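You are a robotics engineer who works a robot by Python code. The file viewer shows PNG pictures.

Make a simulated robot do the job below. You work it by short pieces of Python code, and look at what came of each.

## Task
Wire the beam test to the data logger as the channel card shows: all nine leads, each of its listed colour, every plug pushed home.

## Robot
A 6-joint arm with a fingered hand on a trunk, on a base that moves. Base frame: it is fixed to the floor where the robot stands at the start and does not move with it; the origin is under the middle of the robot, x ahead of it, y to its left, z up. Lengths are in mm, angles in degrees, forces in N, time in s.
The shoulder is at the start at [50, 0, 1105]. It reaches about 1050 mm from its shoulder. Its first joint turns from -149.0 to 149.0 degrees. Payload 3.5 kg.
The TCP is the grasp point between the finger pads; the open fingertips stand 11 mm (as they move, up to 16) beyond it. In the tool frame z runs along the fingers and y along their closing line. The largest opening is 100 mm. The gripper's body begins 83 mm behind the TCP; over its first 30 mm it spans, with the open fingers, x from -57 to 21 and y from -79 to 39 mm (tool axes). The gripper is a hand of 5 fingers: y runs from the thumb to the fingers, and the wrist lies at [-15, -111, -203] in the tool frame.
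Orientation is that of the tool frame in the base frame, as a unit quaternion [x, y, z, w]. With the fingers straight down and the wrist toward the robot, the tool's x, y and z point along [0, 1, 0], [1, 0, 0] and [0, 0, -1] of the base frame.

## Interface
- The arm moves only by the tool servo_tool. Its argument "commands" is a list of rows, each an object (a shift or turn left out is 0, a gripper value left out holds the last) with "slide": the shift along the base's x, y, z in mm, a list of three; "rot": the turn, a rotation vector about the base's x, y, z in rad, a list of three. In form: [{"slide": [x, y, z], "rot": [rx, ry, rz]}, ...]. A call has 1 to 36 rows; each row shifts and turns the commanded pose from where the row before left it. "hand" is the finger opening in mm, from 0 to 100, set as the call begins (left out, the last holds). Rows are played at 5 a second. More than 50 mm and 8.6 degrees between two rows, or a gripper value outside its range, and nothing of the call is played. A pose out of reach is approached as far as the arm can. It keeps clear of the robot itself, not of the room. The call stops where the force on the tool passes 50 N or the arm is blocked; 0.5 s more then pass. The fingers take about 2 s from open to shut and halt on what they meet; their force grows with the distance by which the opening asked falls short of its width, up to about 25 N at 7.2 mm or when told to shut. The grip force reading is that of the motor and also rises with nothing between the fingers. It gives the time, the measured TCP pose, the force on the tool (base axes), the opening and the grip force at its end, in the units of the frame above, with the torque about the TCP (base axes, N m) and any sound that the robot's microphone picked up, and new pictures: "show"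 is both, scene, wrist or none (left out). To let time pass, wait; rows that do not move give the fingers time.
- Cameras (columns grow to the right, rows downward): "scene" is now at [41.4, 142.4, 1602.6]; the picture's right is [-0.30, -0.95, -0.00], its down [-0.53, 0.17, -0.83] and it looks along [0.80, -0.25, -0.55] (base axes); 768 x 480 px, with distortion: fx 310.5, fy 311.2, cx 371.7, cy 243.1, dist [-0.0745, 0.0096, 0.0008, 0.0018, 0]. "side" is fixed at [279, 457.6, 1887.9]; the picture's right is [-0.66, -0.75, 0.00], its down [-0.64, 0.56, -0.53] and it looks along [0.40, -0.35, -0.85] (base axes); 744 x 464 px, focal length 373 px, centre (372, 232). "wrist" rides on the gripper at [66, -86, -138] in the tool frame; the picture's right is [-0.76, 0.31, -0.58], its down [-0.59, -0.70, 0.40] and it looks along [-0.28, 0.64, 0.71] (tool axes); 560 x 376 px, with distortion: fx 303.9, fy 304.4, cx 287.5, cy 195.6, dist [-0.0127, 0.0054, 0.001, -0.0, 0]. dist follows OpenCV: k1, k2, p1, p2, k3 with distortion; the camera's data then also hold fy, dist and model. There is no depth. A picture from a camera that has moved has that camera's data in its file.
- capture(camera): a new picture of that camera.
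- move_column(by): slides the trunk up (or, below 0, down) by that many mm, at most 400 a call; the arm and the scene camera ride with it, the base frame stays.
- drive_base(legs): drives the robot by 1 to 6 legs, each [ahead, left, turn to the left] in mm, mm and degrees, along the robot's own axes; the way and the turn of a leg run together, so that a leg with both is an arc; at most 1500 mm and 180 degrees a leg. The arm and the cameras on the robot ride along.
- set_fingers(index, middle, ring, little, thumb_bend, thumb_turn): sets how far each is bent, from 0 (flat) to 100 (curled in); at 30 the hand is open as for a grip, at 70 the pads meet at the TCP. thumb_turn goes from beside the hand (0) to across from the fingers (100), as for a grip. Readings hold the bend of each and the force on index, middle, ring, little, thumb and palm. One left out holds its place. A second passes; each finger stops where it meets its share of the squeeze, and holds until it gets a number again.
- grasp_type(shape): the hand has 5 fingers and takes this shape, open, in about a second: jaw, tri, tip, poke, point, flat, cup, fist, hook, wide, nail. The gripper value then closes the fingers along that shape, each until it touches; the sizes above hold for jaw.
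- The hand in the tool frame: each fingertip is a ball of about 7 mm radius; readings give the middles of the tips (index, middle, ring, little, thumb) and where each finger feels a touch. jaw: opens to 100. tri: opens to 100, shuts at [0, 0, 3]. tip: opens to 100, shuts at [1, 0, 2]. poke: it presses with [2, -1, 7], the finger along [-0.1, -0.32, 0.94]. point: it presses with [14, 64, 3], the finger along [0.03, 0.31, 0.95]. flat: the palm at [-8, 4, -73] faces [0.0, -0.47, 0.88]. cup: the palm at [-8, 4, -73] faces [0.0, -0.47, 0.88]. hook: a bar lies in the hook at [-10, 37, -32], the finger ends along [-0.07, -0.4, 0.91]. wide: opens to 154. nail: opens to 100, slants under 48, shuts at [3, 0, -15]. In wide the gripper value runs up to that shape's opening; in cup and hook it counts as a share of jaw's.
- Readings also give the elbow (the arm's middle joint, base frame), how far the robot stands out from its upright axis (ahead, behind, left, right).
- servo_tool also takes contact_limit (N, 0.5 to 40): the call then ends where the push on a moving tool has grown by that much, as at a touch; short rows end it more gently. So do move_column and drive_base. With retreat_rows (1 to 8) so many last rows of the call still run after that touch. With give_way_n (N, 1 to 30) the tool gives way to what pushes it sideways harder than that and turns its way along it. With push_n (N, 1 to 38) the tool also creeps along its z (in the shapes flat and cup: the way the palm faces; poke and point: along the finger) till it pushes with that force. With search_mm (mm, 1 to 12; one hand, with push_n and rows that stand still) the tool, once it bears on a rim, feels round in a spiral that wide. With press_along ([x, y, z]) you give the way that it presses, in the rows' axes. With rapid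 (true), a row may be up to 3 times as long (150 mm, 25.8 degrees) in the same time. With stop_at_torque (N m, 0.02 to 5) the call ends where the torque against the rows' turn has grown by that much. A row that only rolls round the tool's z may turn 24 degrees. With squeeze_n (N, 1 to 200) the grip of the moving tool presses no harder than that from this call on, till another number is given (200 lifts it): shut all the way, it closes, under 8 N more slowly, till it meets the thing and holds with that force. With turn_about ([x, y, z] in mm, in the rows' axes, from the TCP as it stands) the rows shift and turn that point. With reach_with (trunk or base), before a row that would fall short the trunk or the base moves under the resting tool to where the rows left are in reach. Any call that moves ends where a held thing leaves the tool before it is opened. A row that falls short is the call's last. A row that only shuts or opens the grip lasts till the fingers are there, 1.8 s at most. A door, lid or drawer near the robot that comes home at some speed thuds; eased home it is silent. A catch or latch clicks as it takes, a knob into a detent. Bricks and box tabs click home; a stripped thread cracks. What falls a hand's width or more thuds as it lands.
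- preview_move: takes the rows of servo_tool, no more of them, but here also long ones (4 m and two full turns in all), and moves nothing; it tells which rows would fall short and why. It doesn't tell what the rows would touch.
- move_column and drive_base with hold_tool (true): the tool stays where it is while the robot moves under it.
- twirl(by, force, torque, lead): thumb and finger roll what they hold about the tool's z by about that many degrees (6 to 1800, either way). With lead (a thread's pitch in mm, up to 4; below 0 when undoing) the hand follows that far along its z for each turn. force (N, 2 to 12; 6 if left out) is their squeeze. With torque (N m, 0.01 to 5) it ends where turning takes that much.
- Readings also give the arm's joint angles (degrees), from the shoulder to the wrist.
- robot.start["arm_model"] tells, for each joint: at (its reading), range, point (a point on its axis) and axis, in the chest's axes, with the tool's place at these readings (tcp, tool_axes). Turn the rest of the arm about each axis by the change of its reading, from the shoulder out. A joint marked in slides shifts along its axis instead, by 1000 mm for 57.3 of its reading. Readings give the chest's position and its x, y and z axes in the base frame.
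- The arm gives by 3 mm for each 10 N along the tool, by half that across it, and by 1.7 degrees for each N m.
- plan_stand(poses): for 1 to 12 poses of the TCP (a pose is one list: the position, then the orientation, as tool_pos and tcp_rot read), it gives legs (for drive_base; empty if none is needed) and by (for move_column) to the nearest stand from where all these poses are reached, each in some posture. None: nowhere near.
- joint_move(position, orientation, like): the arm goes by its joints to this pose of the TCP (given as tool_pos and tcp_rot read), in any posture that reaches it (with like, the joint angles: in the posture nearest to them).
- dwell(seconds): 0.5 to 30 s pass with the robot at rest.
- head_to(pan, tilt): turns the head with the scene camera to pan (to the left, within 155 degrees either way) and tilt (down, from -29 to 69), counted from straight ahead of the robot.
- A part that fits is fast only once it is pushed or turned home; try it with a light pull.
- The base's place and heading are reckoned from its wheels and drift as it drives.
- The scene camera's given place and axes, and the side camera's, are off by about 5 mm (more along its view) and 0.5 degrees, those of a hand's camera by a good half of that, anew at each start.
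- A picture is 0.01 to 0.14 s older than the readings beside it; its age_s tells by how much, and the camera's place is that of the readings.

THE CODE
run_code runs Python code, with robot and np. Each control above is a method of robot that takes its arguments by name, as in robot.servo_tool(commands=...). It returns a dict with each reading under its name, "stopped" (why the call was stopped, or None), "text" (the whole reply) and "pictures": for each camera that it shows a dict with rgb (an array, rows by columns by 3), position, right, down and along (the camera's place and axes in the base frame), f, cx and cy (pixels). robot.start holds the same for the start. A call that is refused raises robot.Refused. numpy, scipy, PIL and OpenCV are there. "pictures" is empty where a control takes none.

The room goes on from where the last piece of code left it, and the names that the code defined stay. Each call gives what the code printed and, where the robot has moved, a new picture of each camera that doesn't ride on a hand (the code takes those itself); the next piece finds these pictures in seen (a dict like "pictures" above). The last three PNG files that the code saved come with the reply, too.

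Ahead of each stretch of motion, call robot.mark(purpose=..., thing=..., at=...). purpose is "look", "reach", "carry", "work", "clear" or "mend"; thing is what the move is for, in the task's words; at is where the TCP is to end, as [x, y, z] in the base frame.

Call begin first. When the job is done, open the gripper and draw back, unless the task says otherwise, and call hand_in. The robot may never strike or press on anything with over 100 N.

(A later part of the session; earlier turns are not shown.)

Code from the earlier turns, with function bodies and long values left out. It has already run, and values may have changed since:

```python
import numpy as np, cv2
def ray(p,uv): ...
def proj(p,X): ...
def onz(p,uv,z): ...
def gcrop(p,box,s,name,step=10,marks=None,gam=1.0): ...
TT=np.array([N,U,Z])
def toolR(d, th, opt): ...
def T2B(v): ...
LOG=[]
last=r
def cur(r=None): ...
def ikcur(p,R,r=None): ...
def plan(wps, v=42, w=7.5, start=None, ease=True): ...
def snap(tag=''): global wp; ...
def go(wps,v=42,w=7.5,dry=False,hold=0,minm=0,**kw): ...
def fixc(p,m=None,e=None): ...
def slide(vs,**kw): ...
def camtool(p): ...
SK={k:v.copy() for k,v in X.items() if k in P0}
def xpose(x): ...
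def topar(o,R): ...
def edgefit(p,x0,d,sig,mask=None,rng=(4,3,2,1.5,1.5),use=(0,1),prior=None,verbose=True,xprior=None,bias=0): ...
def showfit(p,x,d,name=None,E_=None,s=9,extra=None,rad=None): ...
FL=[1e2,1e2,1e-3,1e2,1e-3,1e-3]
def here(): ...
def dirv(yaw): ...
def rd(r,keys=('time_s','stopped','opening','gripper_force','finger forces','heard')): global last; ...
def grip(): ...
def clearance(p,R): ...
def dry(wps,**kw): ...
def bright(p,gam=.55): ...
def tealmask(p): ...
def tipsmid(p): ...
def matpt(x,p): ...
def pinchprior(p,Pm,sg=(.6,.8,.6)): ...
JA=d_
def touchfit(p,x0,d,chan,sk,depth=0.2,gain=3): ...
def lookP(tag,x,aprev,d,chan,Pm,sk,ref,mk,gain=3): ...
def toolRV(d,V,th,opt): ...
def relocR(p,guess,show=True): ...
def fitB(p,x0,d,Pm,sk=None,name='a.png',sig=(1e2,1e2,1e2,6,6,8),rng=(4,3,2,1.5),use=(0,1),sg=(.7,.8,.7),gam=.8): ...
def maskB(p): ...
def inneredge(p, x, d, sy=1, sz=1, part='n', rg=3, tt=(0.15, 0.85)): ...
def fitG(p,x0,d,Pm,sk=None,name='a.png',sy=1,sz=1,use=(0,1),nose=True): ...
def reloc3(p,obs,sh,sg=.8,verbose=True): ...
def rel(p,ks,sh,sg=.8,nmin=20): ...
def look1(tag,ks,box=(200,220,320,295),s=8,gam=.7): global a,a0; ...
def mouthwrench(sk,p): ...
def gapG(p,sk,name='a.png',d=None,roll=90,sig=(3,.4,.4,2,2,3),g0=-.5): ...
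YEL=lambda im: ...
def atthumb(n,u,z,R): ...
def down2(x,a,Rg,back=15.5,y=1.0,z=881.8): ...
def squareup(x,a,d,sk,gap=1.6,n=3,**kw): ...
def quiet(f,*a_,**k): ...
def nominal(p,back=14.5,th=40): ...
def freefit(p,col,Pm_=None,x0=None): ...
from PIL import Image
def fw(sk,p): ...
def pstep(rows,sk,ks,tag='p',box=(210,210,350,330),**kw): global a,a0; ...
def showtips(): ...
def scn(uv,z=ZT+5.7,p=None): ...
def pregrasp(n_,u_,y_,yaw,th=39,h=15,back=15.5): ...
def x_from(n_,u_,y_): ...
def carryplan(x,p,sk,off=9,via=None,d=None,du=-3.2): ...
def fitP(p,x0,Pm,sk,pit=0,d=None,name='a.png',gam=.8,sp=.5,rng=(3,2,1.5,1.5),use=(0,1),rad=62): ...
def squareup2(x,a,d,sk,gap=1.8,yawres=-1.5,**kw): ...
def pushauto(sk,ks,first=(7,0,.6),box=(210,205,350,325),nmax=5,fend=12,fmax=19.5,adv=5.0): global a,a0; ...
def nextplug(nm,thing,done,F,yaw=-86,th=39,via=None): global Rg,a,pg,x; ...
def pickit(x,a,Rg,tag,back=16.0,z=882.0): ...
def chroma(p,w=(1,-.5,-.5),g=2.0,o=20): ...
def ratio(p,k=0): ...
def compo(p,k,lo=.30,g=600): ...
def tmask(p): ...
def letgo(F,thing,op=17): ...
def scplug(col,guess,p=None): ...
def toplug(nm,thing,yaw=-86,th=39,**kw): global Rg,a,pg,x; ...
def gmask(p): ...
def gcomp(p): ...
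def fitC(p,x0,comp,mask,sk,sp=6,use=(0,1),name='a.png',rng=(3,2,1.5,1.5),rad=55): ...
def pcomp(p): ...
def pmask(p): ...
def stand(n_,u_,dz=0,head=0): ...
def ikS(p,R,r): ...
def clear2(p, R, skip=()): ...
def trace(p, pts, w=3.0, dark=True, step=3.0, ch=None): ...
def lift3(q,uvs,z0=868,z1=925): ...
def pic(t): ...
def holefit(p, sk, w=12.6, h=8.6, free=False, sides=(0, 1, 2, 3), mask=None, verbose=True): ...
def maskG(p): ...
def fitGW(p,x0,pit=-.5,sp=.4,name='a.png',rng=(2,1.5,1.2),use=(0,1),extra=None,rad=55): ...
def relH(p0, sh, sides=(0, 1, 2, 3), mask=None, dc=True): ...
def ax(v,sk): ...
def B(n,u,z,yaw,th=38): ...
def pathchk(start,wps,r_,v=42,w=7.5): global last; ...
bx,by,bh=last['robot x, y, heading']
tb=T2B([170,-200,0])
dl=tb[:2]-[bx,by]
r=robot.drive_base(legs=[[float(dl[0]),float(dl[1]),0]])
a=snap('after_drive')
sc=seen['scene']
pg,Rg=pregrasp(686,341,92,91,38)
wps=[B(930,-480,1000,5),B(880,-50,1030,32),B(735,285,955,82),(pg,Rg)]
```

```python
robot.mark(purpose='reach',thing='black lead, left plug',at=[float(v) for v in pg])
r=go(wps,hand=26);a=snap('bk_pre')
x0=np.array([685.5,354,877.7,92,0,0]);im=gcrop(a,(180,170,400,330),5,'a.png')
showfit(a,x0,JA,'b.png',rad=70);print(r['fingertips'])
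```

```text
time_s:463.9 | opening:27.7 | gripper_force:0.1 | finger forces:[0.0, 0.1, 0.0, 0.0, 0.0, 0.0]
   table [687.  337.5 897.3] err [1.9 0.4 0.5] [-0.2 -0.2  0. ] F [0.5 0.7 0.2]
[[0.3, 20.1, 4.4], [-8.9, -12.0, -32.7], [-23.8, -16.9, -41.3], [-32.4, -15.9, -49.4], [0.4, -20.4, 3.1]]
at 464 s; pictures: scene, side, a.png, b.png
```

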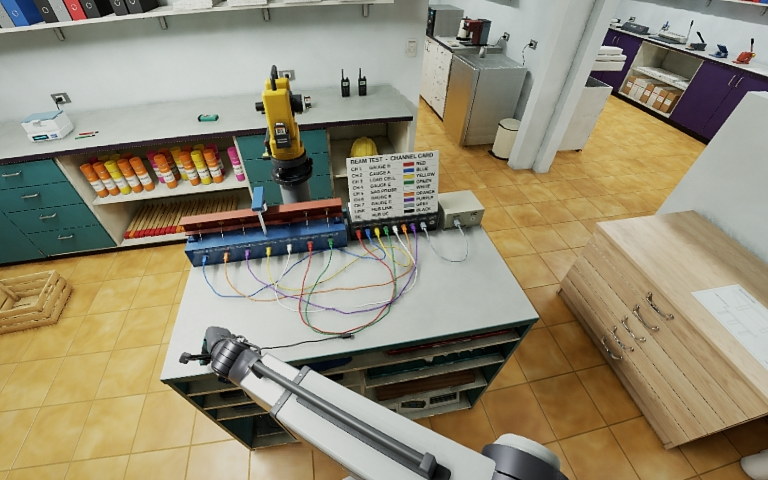

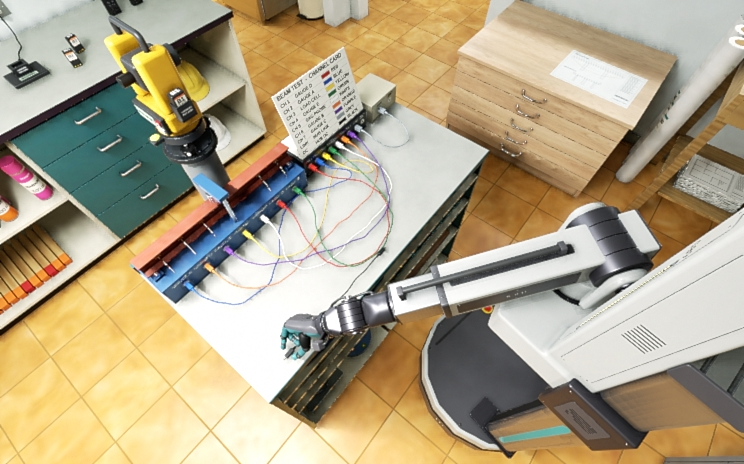

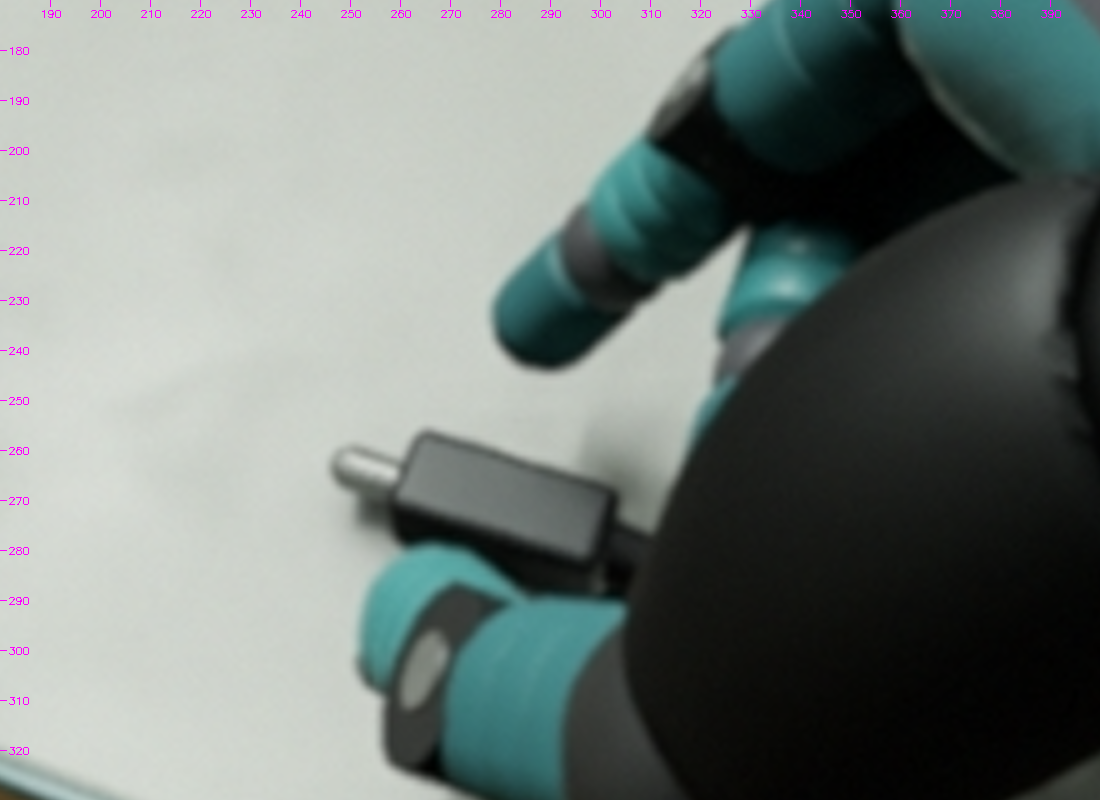

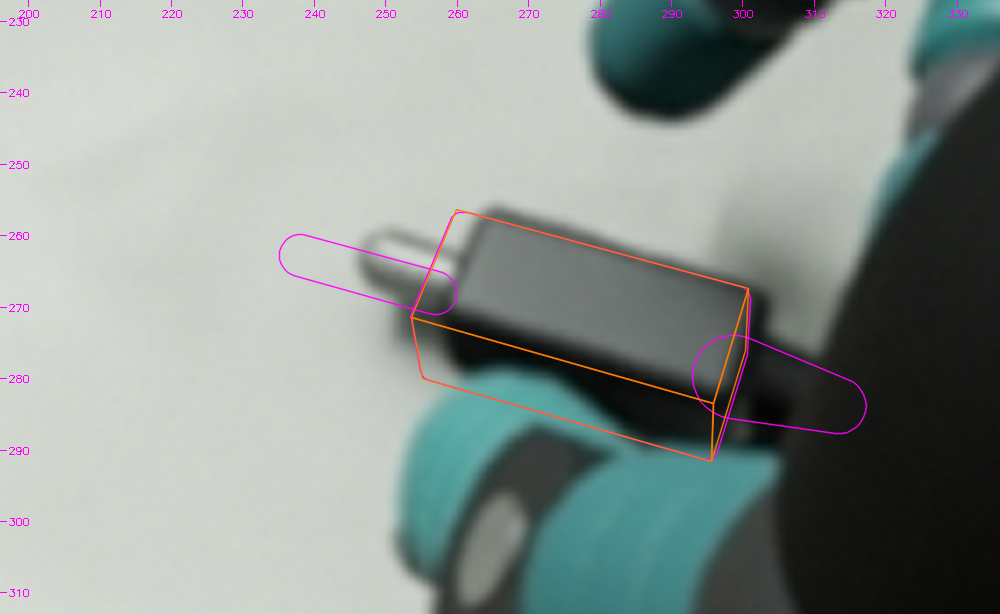

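```python
def kmask(p):
    m=tealmask(p).copy();m[:,306:]=1;t=tealmask(p);t[:258]=0;t[:,:245]=0;t[320:]=0;ys,xs=np.nonzero(t[:,:300])
    if len(xs)>20: cv2.fillConvexPoly(m,cv2.convexHull(np.c_[xs,ys].astype(np.int32)),1)
    return m
pb=bright(a,.6)
gcrop(pb,(240,245,320,300),13,'b.png')
K={'L':25,'W':11,'H':11,'pl':10.5,'pr':2.6,'sl':10,'s0':3.5,'s1':2.3,'r':1.2}
x,E_=edgefit(pb,[686.5,351,877.5,92,0,0],K,FL,mask=kmask(a),rng=(3,2,1.5))
showfit(pb,x,K,'a.png',E_,rad=50)
```

```text
bk_pre fit [687.4 352.  877.5  89.9  -0.   -0. ] sd [0.1 0.1 0.  0.3 0.  0. ] n 57 med|e| 0.19 mean -0.01
at 464 s; pictures: b.png, a.png
```

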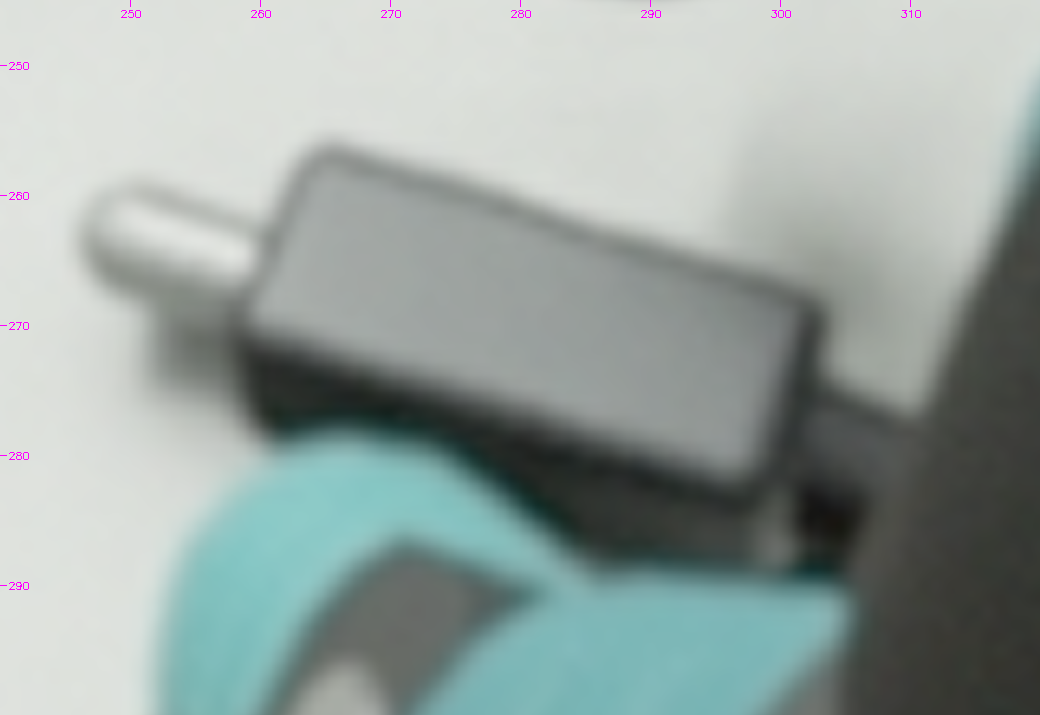

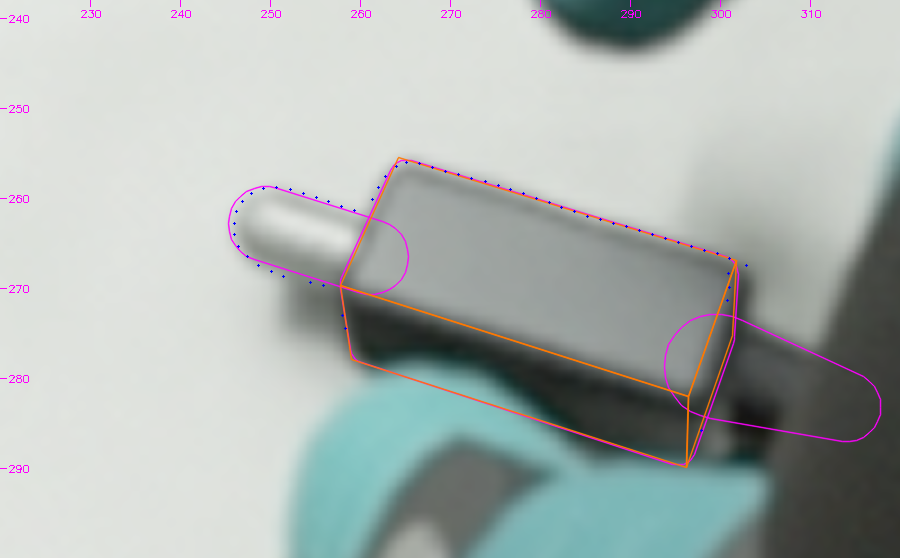

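```python
ims=[]
for W_,L_ in ((11.4,26.6),(12.2,26.6)):
    K={'L':L_,'W':W_,'H':W_,'pl':10.3,'pr':2.75,'sl':10,'s0':3.4,'s1':2.3,'r':1.2}
    x,E_=edgefit(pb,[687.4,351.6,872+W_/2,90,0,0],K,FL,mask=kmask(a),rng=(2,1.5,1.5))
    ims.append(showfit(pb,x,K,None,E_,rad=50))
Image.fromarray(np.vstack(ims)).save('a.png')
```

```text
bk_pre fit [687.1 351.8 877.7  89.3  -0.   -0. ] sd [0.1 0.1 0.  0.3 0.  0. ] n 52 med|e| 0.13 mean -0.03
bk_pre fit [686.7 351.5 878.1  87.9  -0.   -0. ] sd [0.1 0.1 0.  0.3 0.  0. ] n 54 med|e| 0.25 mean 0.03
at 464 s; pictures: a.png
```

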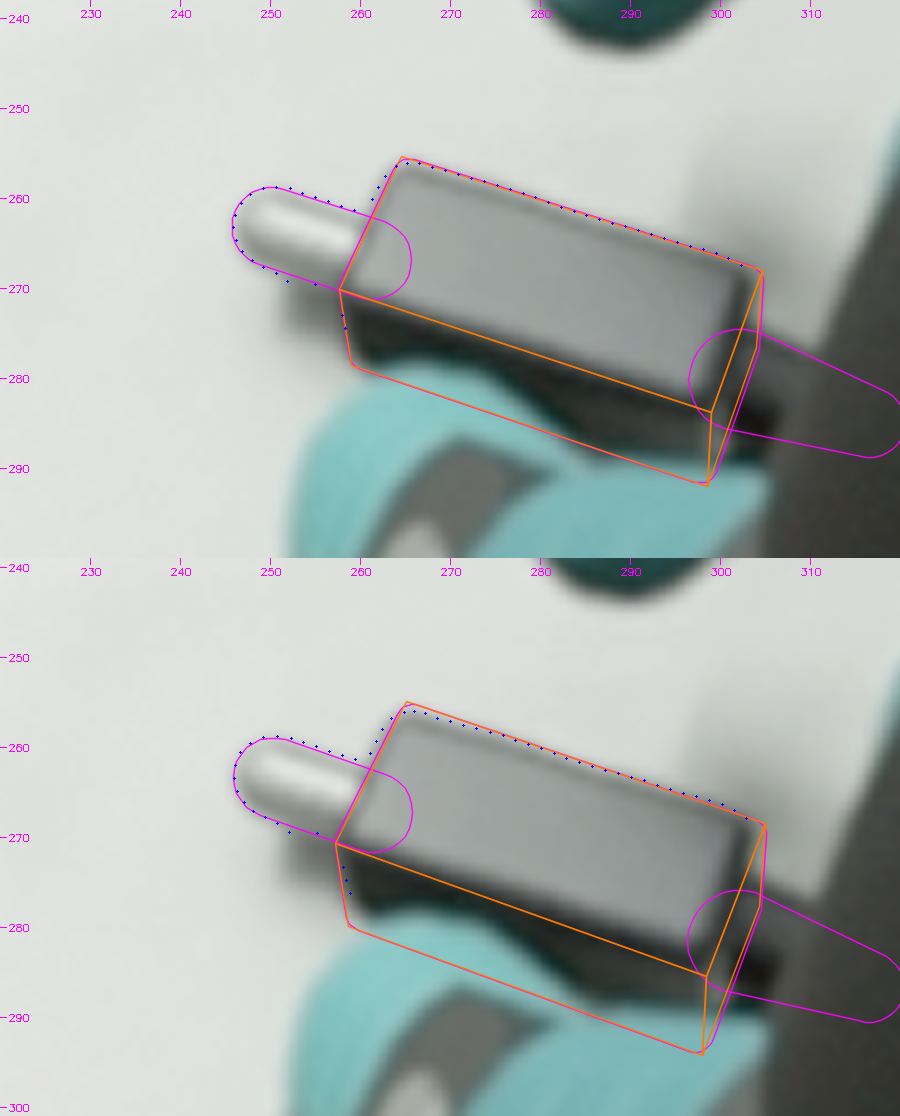

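```python
K={'L':26.0,'W':11.2,'H':11.2,'pl':10.3,'pr':2.75,'sl':10,'s0':3.4,'s1':2.3,'r':1.2}
x,E_=edgefit(pb,[687.2,351.8,877.6,89.5,0,0],K,FL,mask=kmask(a),rng=(2,1.5,1.5))
Rg=toolR(dirv(x[3]),38,'B')
r=down2(x,a,Rg,back=16.5,y=1,z=881.7)
if not r['stopped']:
    r=grip();b_=snap('bk_grip');pb=bright(b_,.6)
    xg,E_=edgefit(pb,x,K,(3,3,1,8,3,5),mask=kmask(b_),rng=(3,2,1.5,1.5));showfit(pb,xg,K,'a.png',E_,rad=60);print(matpt(xg,b_))
```

```text
bk_pre fit [687.2 351.8 877.6  89.6  -0.   -0. ] sd [0.1 0.1 0.  0.3 0.  0. ] n 53 med|e| 0.13 mean -0.04
time_s:465.3 | opening:27.7 | gripper_force:0.0 | finger forces:[0.0, 0.0, 0.1, 0.1, 1.6, 0.1]
   moved [  0.2  -3.2 -14.7] F [ 0.4 -0.5  1.2] [None, None, None, None, [-5.2, -22.7, 12.5]] [686.6 334.4 882.3]
time_s:467.0 | opening:18.9 | gripper_force:11.1 | finger forces:[8.2, 0.1, 0.1, 0.0, 8.1, 0.1]
   table [686.1 333.7 882.6] F [ 1.2 -0.4 -0.4] M [-0.033, -0.014, -0.05]
[0.7, 14.2, 2.4] [1.2, -8.0, 0.8] [[0.5, 9.2, 1.4], None, None, None, [1.2, -3.5, 2.5]]
bk_grip fit [687.7 350.4 878.4  92.6  -2.7   1.4] sd [0.4 0.2 0.7 1.  1.5 2.5] n 51 med|e| 0.11 mean -0.08
[-16.   -0.1   2.9]
at 467 s; pictures: scene, side, a.png
```

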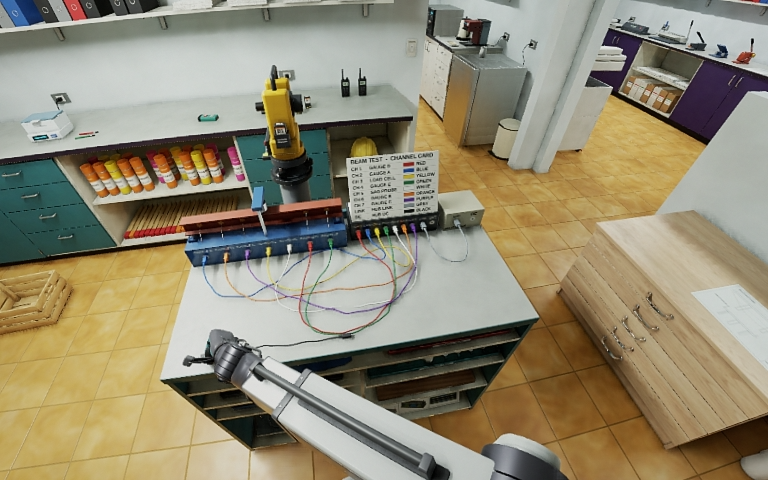

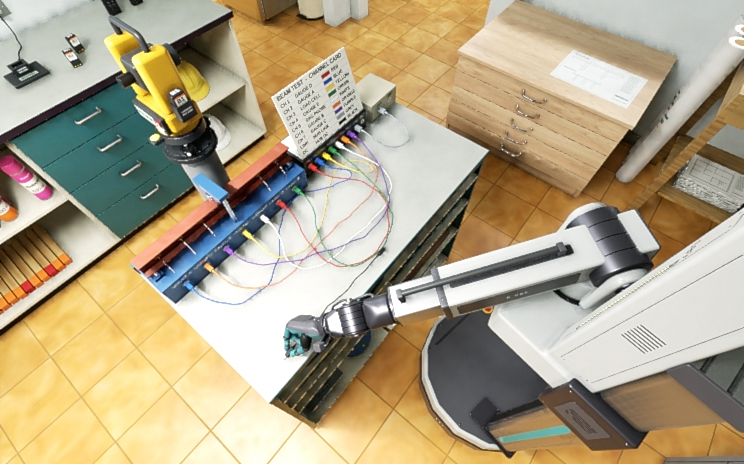

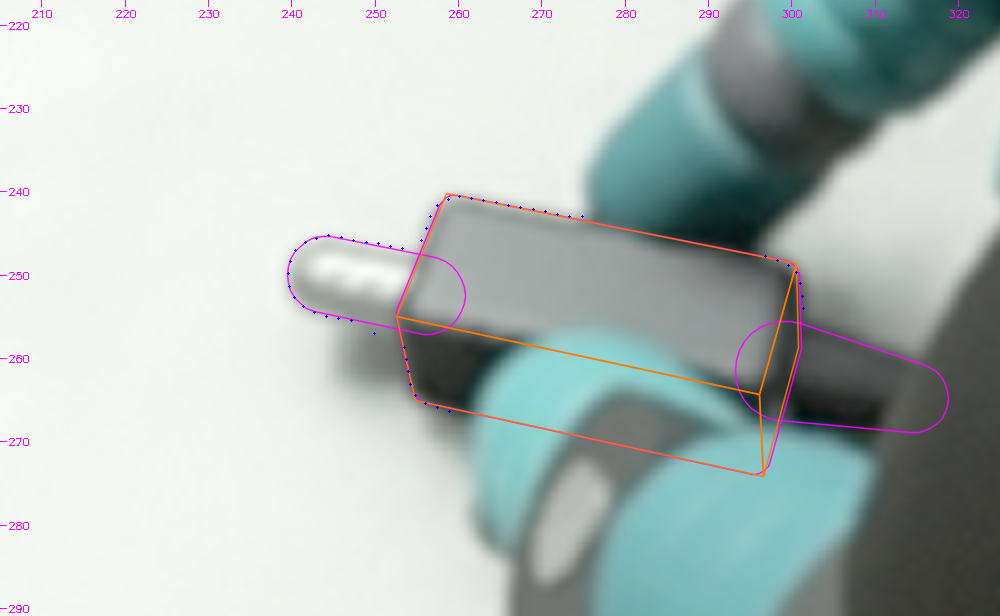

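```python
wps=[B(687,331,935,89),B(715,262,1100,55),B(765,105,1235,12),B(815,-30,1297,0),B(875,-320,1297,0)]
dry(wps,v=38)
out=plan(wps,38);print([np.round(TT@p).astype(int).tolist() for p,R in out]);print([round(ikcur(p,R)[2]) for p,R in out])
```

```text
25 [(26.9, 'table', 6), (63.8, 'table', 6), (100.4, 'table', 6), (136.8, 'table', 6), (171.7, 'table', 6), (204.1, 'table', 6), (232.9, 'table', 6), (259.6, 'table', 6), (284.9, 'table', 6), (308.5, 'table', 6), (330.3, 'table', 6), (350.2, 'table', 6), (362.4, 'beam', 0), (364.5, 'beam', 0), (366.2, 'beam', 0), (361.6, 'card', 0), (346.0, 'card', 0), (332.8, 'card', 0), (323.3, 'card', 0), (315.5, 'card', 0), (308.2, 'card', 0), (301.6, 'card', 0), (295.6, 'card', 0), (290.4, 'card', 0), (288.4, 'card', 0)]
[[-19, -25, 76], [-33, -43, 96], [-41, -65, 110], [-47, -84, 119], [-51, -97, 124], [-51, -100, 119], [-48, -94, 113], [-43, -86, 105], [-37, -79, 98], [-37, -79, 98]] margin 15
every row is in reach
fingertips at the last pose, as now bent (base frame): [[924.0, -168.0, 1293.0], [888.0, -147.0, 1319.0], [869.0, -146.0, 1318.0], [858.0, -149.0, 1320.0], [919.0, -147.0, 1295.0]]
[[686, 333, 904], [687, 330, 941], [690, 323, 977], [696, 310, 1014], [703, 293, 1049], [710, 274, 1081], [717, 255, 1110], [725, 233, 1137], [733, 207, 1162], [742, 178, 1185], [751, 148, 1207], [761, 118, 1227], [771, 88, 1246], [784, 56, 1266], [797, 24, 1284], [809, -10, 1295], [819, -44, 1297], [828, -79, 1297], [837, -114, 1297], [846, -151, 1297], [853, -187, 1297], [861, -225, 1297], [867, -263, 1297], [873, -302, 1297], [875, -320, 1297]]
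[557, 547, 538, 532, 529, 530, 535, 540, 547, 554, 563, 574, 581, 584, 589, 593, 589, 582, 575, 571, 568, 568, 568, 571, 573]
at 467 s; pictures: scene, side
```

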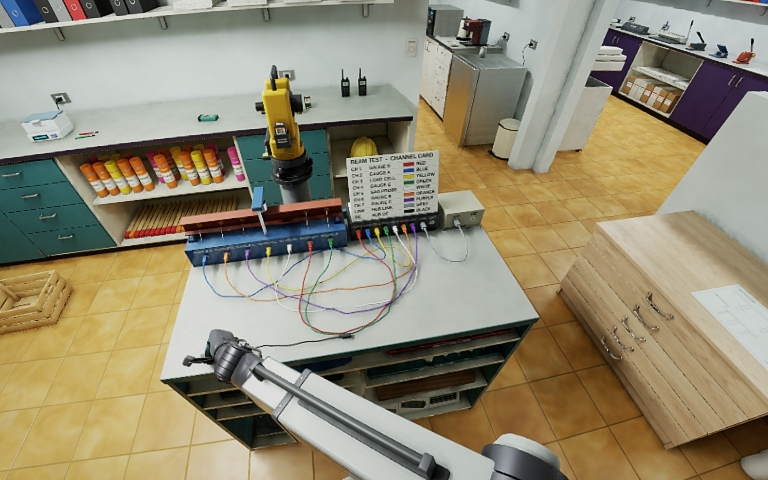

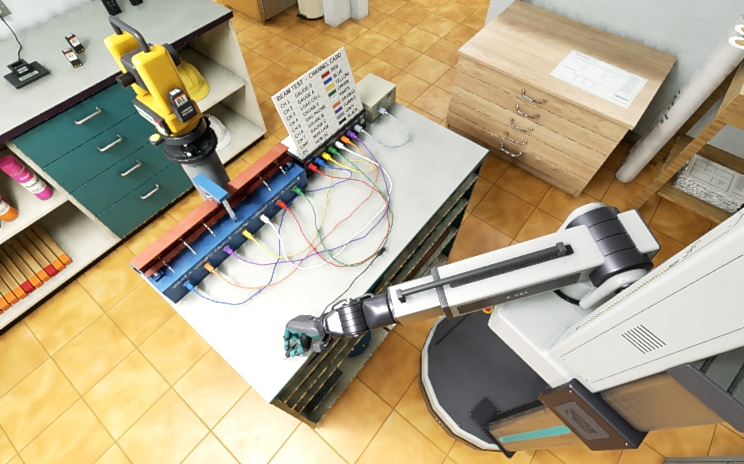

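```python
wps=[B(687,331,935,89),B(715,262,1100,55),B(765,105,1240,12),B(815,-30,1300,0),B(868,-330,1300,0),B(875,-385,1297,0)]
robot.mark(purpose='carry',thing='black lead, to HUB DC',at=[float(v) for v in T2B([1030,-592,921])])
r=go(wps,v=36);print(r['fingertips'][0],r['fingertips'][4])
a=snap('bk_hang');pb=bright(a,.6)
Image.fromarray(a['rgb']).resize((1120,752),Image.BICUBIC).save('w.png')
```

```text
time_s:473.5 | opening:18.6 | gripper_force:10.9 | finger forces:[7.7, 0.0, 0.1, 0.1, 7.9, 0.0]
   table [ 874.6 -385.8 1296.6] err [-0.4 -0.8 -0.4] [ 0.3 -0.6  0.2] F [ 0.   0.  -0.2]
[1.0, 12.3, 3.5] [0.6, -9.2, 2.1]
at 474 s; pictures: scene, side, w.png
```

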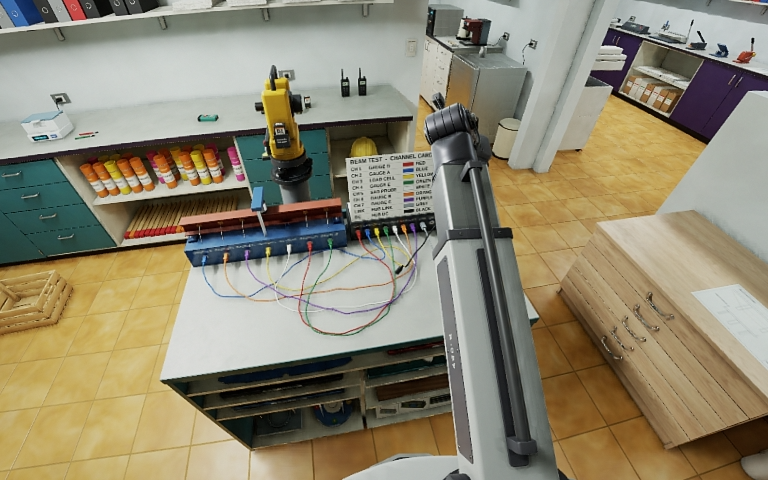

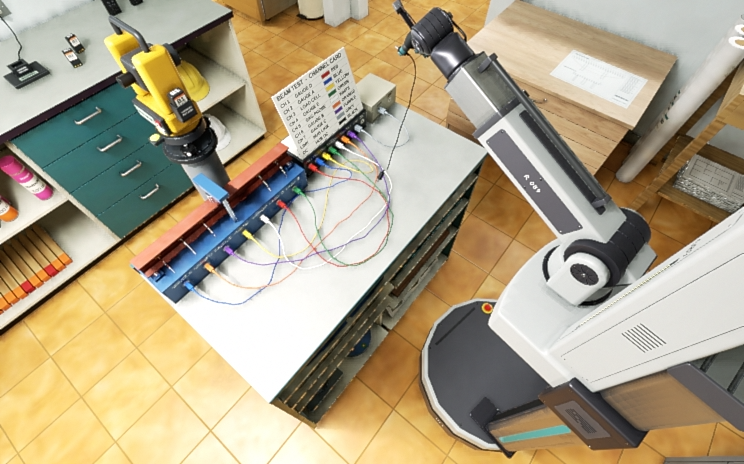

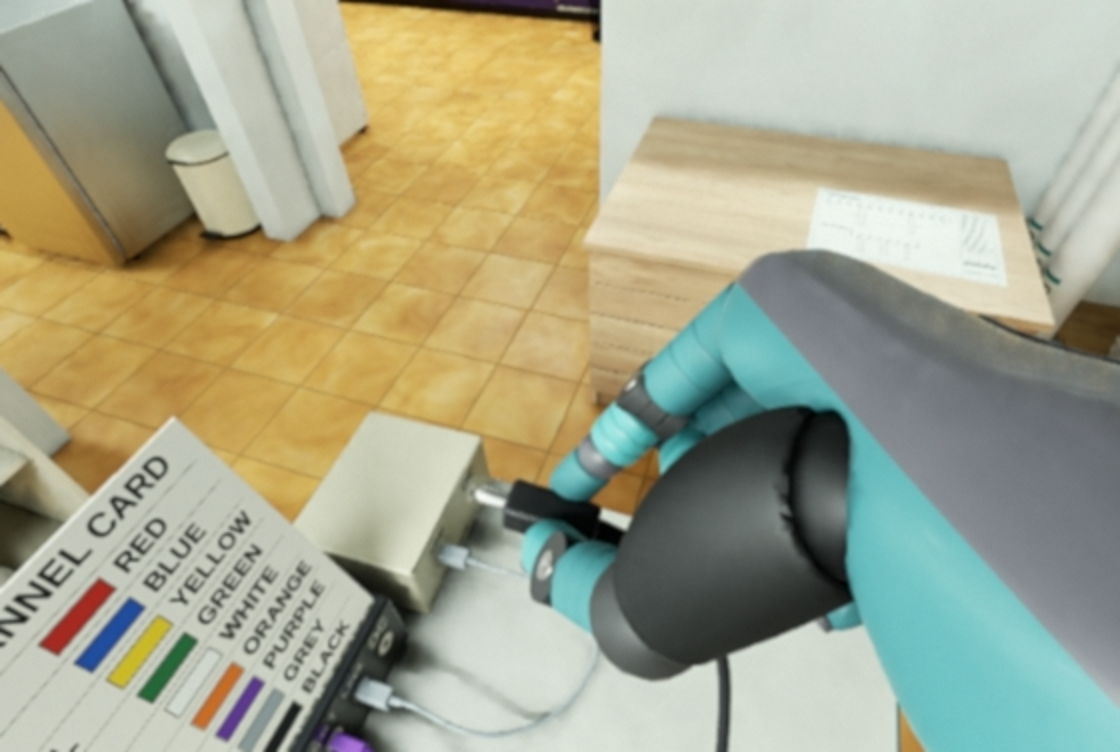

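```python
print([(r['time_s'],r['opening'],r['gripper_force']) for r in LOG[-75:]])
sc=seen['scene'];sd_=seen['side']
im1=gcrop(sc,(370,200,450,300),6,None);im2=gcrop(sd_,(350,100,430,200),6,None);Image.fromarray(np.hstack([im1,im2])).save('a.png')
```

```text
[(346.6, 15.5, 11.0), (347.6, 15.4, 25.2), (348.4, 14.8, 25.0), (349.3, 14.8, 25.1), (350.7, 17.7, 0.1), (353.8, 17.8, 0.0), (355.2, 17.8, 0.1), (356.5, 15.1, 24.0), (360.0, 15.1, 25.2), (360.9, 15.1, 24.5), (363.0, 15.2, 24.7), (363.8, 15.2, 25.0), (364.6, 15.1, 24.6), (365.4, 15.1, 23.9), (366.6, 12.2, 0.1), (369.6, 17.5, 0.0), (371.0, 17.5, 0.1), (372.3, 12.1, 14.0), (376.4, 6.7, 25.3), (377.4, 7.9, 24.9), (378.8, 8.0, 25.3), (379.6, 8.4, 25.0), (380.8, 8.3, 25.0), (381.7, 5.2, 25.2), (382.6, 5.1, 25.2), (383.1, 5.2, 25.3), (385.0, 22.9, 0.1), (388.3, 22.9, 0.1), (389.7, 23.0, 0.0), (391.2, 16.8, 11.4), (395.3, 8.2, 11.3), (396.3, 5.9, 11.2), (397.8, 7.3, 11.6), (398.8, 7.4, 25.6), (399.8, 7.8, 24.9), (400.6, 7.9, 25.1), (402.4, 20.0, 0.0), (405.7, 16.7, 0.0), (407.2, 17.7, 0.0), (408.5, 11.2, 11.7), (412.4, 5.4, 11.7), (413.5, 8.6, 10.7), (414.4, 8.6, 11.1), (415.6, 8.7, 10.9), (416.7, 5.0, 24.7), (417.6, 3.7, 25.6), (418.6, 4.0, 24.9), (419.5, 4.3, 24.9), (421.4, 16.8, 0.0), (423.7, 27.6, 0.1), (425.6, 27.6, 0.1), (427.3, 4.5, 0.0), (428.8, 4.8, 0.0), (430.0, 0.0, 0.0), (432.9, 0.0, 0.1), (436.1, 0.0, 0.2), (437.2, 0.0, 0.1), (439.5, 22.4, 0.0), (441.1, 22.4, 0.0), (442.6, 21.9, 0.1), (443.7, 15.9, 17.0), (445.0, 10.0, 16.2), (448.3, 8.1, 11.3), (449.2, 7.9, 10.8), (450.8, 9.6, 17.3), (451.9, 9.5, 25.0), (452.7, 9.1, 25.1), (453.5, 9.1, 24.3), (454.3, 8.8, 24.6), (456.2, 20.6, 0.1), (457.7, 20.3, 0.0), (463.9, 27.7, 0.1), (465.3, 27.7, 0.0), (467.0, 18.9, 11.1), (473.5, 18.6, 10.9)]
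at 474 s; pictures: a.png
```

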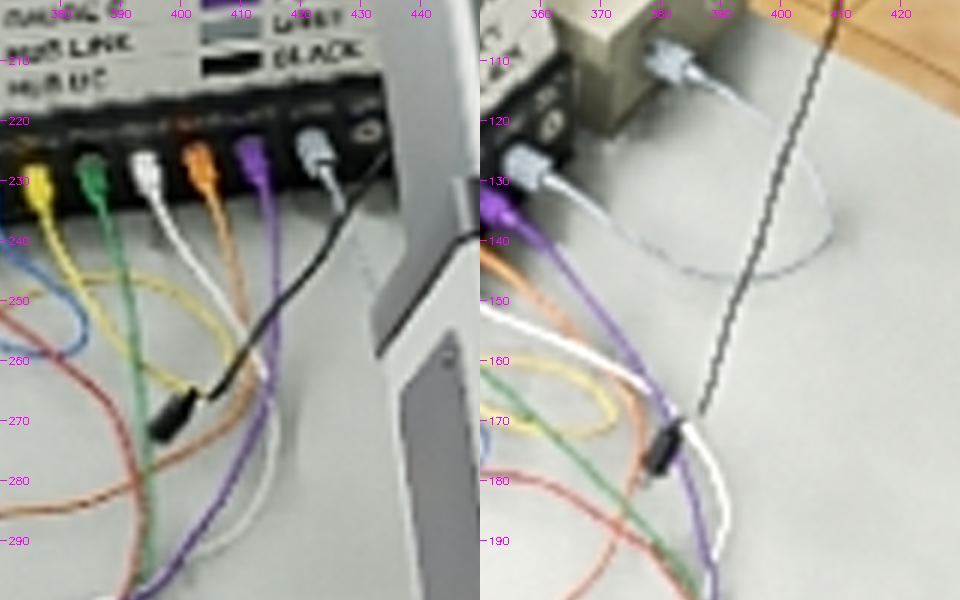

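```python
def tri(p1,uv1,p2,uv2):
    c1,v1=ray(p1,uv1);c2,v2=ray(p2,uv2);A=np.c_[v1,-v2];t=np.linalg.lstsq(A,c2-c1,rcond=None)[0];X1=c1+v1*t[0];X2=c2+v2*t[1];return TT@((X1+X2)/2),np.linalg.norm(X1-X2)
print(tri(sc,(399,269.5),sd_,(380.3,175)))
ims=[]
for i in range(4):
    s1=robot.capture(camera='scene');s2=robot.capture(camera='side');print(s1.get('time_s'),s2.get('time_s'))
    p1=s1['pictures']['scene'];p2=s2['pictures']['side']
    ims.append(np.vstack([gcrop(p1,(380,230,470,310),3,None),gcrop(p2,(350,130,440,210),3,None)]))
    r=robot.dwell(seconds=.5);rd(r)
Image.fromarray(np.hstack(ims)).save('a.png')
```

```text
(array([ 824.4, -234.9,  966.7]), np.float64(8.599463627333206))
None None
time_s:477.8 | opening:15.5 | gripper_force:10.7 | finger forces:[8.0, 0.1, 0.1, 0.1, 7.8, 0.0]
None None
time_s:478.7 | opening:14.6 | gripper_force:11.3 | finger forces:[8.2, 0.0, 0.0, 0.0, 8.2, 0.1]
None None
time_s:479.6 | opening:14.6 | gripper_force:10.9 | finger forces:[8.2, 0.0, 0.1, 0.0, 8.2, 0.0]
None None
time_s:480.5 | opening:14.6 | gripper_force:11.7 | finger forces:[8.2, 0.1, 0.1, 0.1, 8.2, 0.1]
at 481 s; pictures: scene, side, a.png
```

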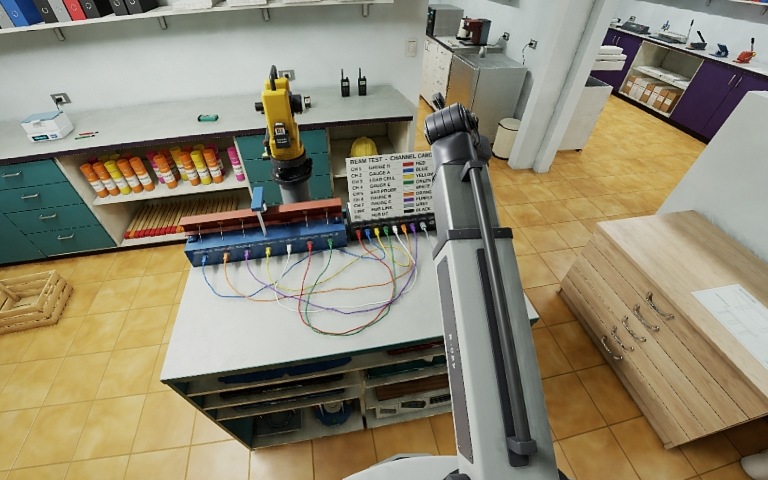

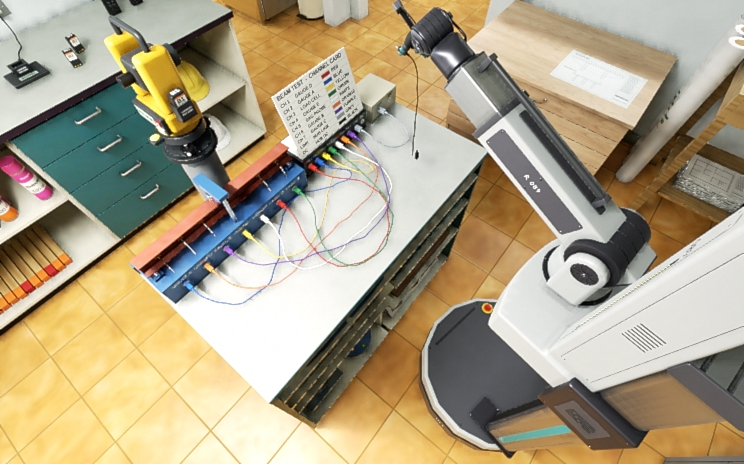

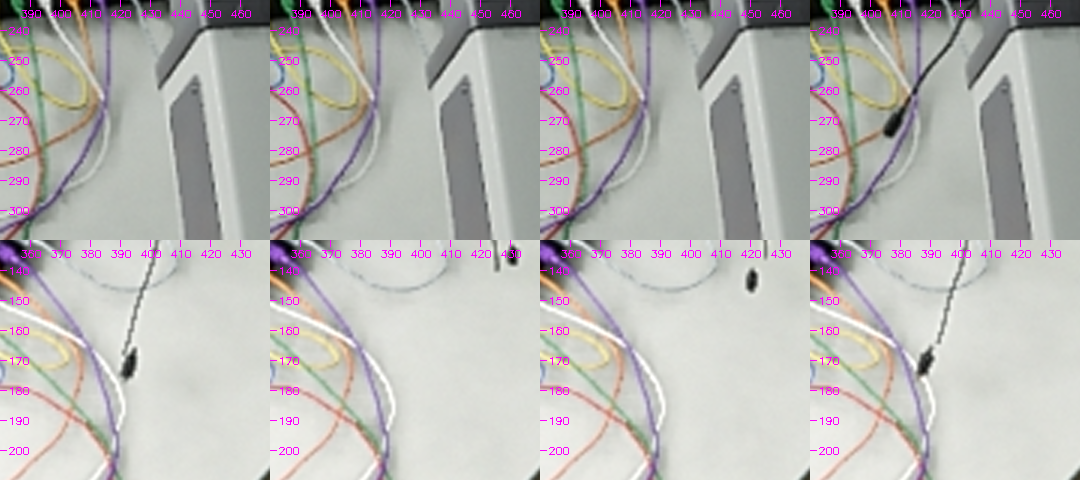

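```python
rows=[[-2,-1,-5],[-3,-2,-8],[-3,-2,-8],[-2,-1,-6],[-1,0,-4]]+[[0,0,-1.4]]*18
r=slide(rows)
ims=[]
for i in range(3):
    p2=robot.capture(camera='side')['pictures']['side'];ims.append(gcrop(p2,(360,100,450,200),4,None))
Image.fromarray(np.hstack(ims)).save('a.png')
```

```text
time_s:488.7 | opening:14.6 | gripper_force:10.7 | finger forces:[8.7, 0.0, 0.0, 0.0, 8.8, 0.1]
   table [ 864.8 -389.7 1239.1] F [ 0.2 -0.6  0.1] M [-0.013, -0.018, 0.02]
at 489 s; pictures: scene, side, a.png
```

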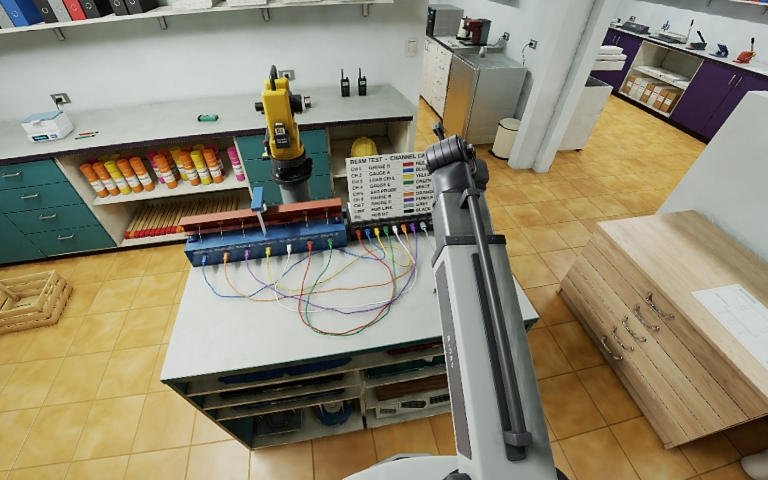

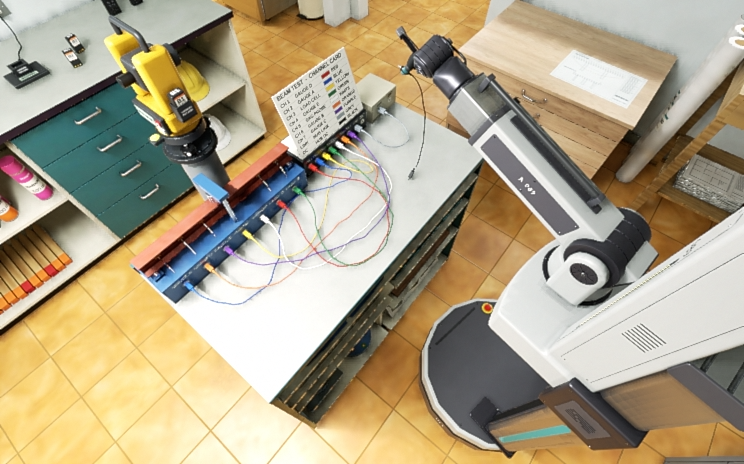

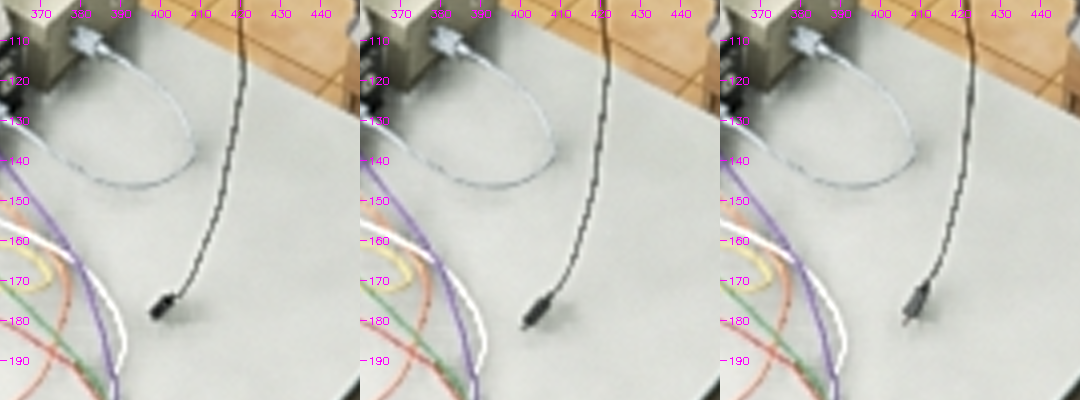

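```python
ims=[]
for i in range(2):
    p2=robot.capture(camera='side')['pictures']['side'];ims.append(gcrop(p2,(380,140,440,200),8,None))
p1=robot.capture(camera='scene')['pictures']['scene'];ims.append(gcrop(p1,(405,260,465,320),8,None))
Image.fromarray(np.hstack(ims)).save('a.png')
a=snap('bk_hang2');Image.fromarray(a['rgb']).resize((1120,752),Image.BICUBIC).save('w.png')
```

```text
at 491 s; pictures: a.png, w.png
```

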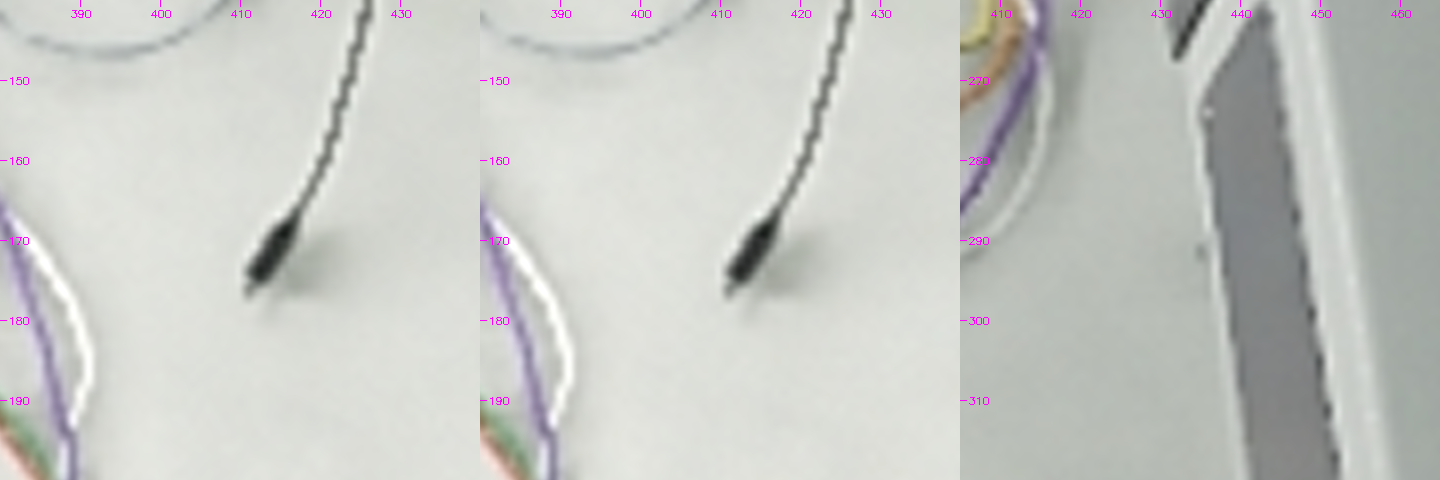

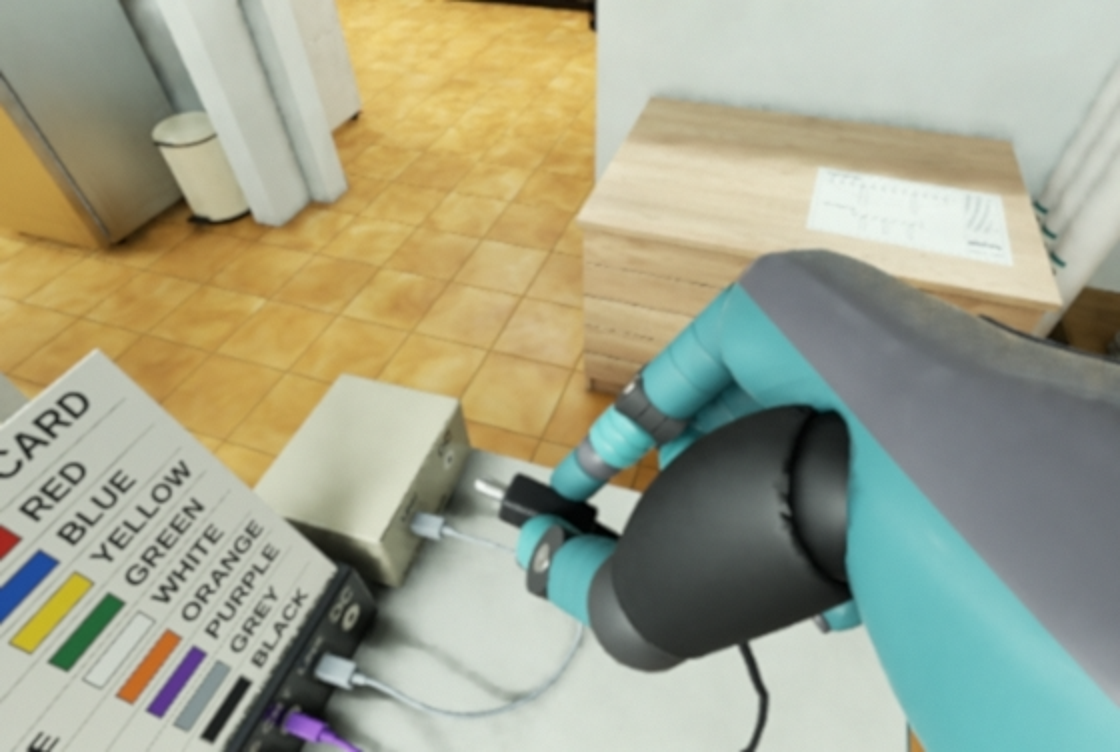

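```python
print('tip',TT@onz(p2,(410.7,176.8),875),'rear',[TT@onz(p2,(416.5,168),z) for z in (885,895,905)], 'scene',TT@onz(p1,(435,291),875))
Pm=matpt(xg,b_)
def carried(x,p_from,p_to):
    o,R=xpose(x);t0,R0_=camtool(p_from);t1,R1_=camtool(p_to);D=R1_@R0_.T
    return topar(t1+D@(o-t0)+R1_@(tipsmid(p_to)-tipsmid(p_from)),D@R)
x0=carried(xg,b_,a);print(x0,a['r']['fingertips'][0],a['r']['fingertips'][4])
pb=bright(a,.55)
x1,E_=edgefit(pb,x0,K,(1e2,1e2,1e2,8,15,8),rng=(4,3,2,1.5,1.5),prior=pinchprior(a,Pm,(.7,.8,.5)),mask=kmask(a))
showfit(pb,x1,K,'a.png',E_,rad=60)
```

```text
tip [ 786.1 -362.3  875. ] rear [array([ 789.1, -400.8,  885. ]), array([ 784.8, -392.8,  895. ]), array([ 780.5, -384.9,  905. ])] scene [ 784.4 -348.6  875. ]
[ 882.8 -391.2 1234.6    3.2   -2.2    1.6] [1.7, 12.9, 2.7] [0.7, -9.3, 1.7]
bk_hang2 fit [ 883.8 -389.  1238.2    5.3    9.9    7.9] sd [0.2 0.6 1.  2.2 3.6 7.2] n 28 med|e| 0.26 mean -0.09
at 491 s; pictures: a.png
```

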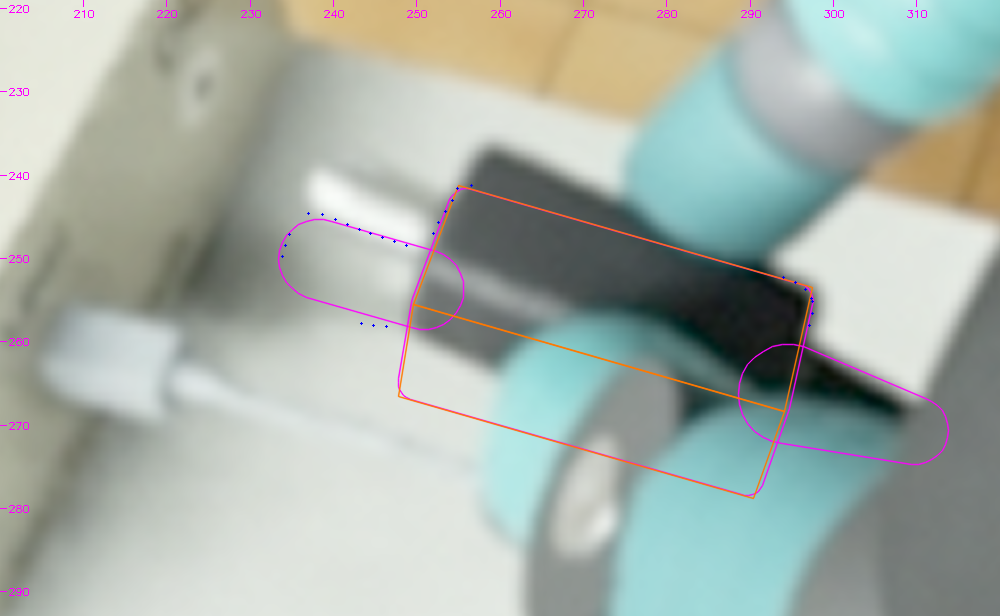

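```python
def withPm(p,Pm,yaw,pit,roll):
    tp,tR=camtool(p);x=np.array([0,0,0,yaw,pit,roll],float);o,R=xpose(x);x[:3]=TT@(tp+tR@tipsmid(p)-R@Pm);return x
ims=[]
for yw,pt in ((2,18),(-5,8),(-10,0)):
    x0=withPm(a,Pm,yw,pt,1)
    x1,E_=edgefit(pb,x0,K,(1e2,1e2,1e2,10,10,6),rng=(4,3,2,1.5,1.5),prior=pinchprior(a,Pm,(.8,.8,.8)),mask=kmask(a),use=(0,))
    print(pinchprior(a,Pm,(1,1,1))(x1))
    ims.append(showfit(pb,x1,K,None,E_,rad=52)[:520,:900])
Image.fromarray(np.vstack(ims)).save('a.png')
```

```text
bk_hang2 fit [ 884.4 -394.3 1236.8   -7.     6.3    2. ] sd [0.2 0.4 0.7 1.5 2.5 2.4] n 33 med|e| 0.12 mean 0.03
[0.9 0.3 1. ]
bk_hang2 fit [ 884.4 -394.4 1236.6   -8.     4.8    2.6] sd [0.2 0.4 0.7 1.3 2.3 2.4] n 32 med|e| 0.1 mean 0.02
[1.  0.2 0.9]
bk_hang2 fit [ 884.4 -394.5 1236.4   -8.5    4.     3.1] sd [0.2 0.4 0.6 1.3 2.2 2.4] n 32 med|e| 0.12 mean 0.01
[1.1 0.1 0.8]
at 491 s; pictures: a.png
```

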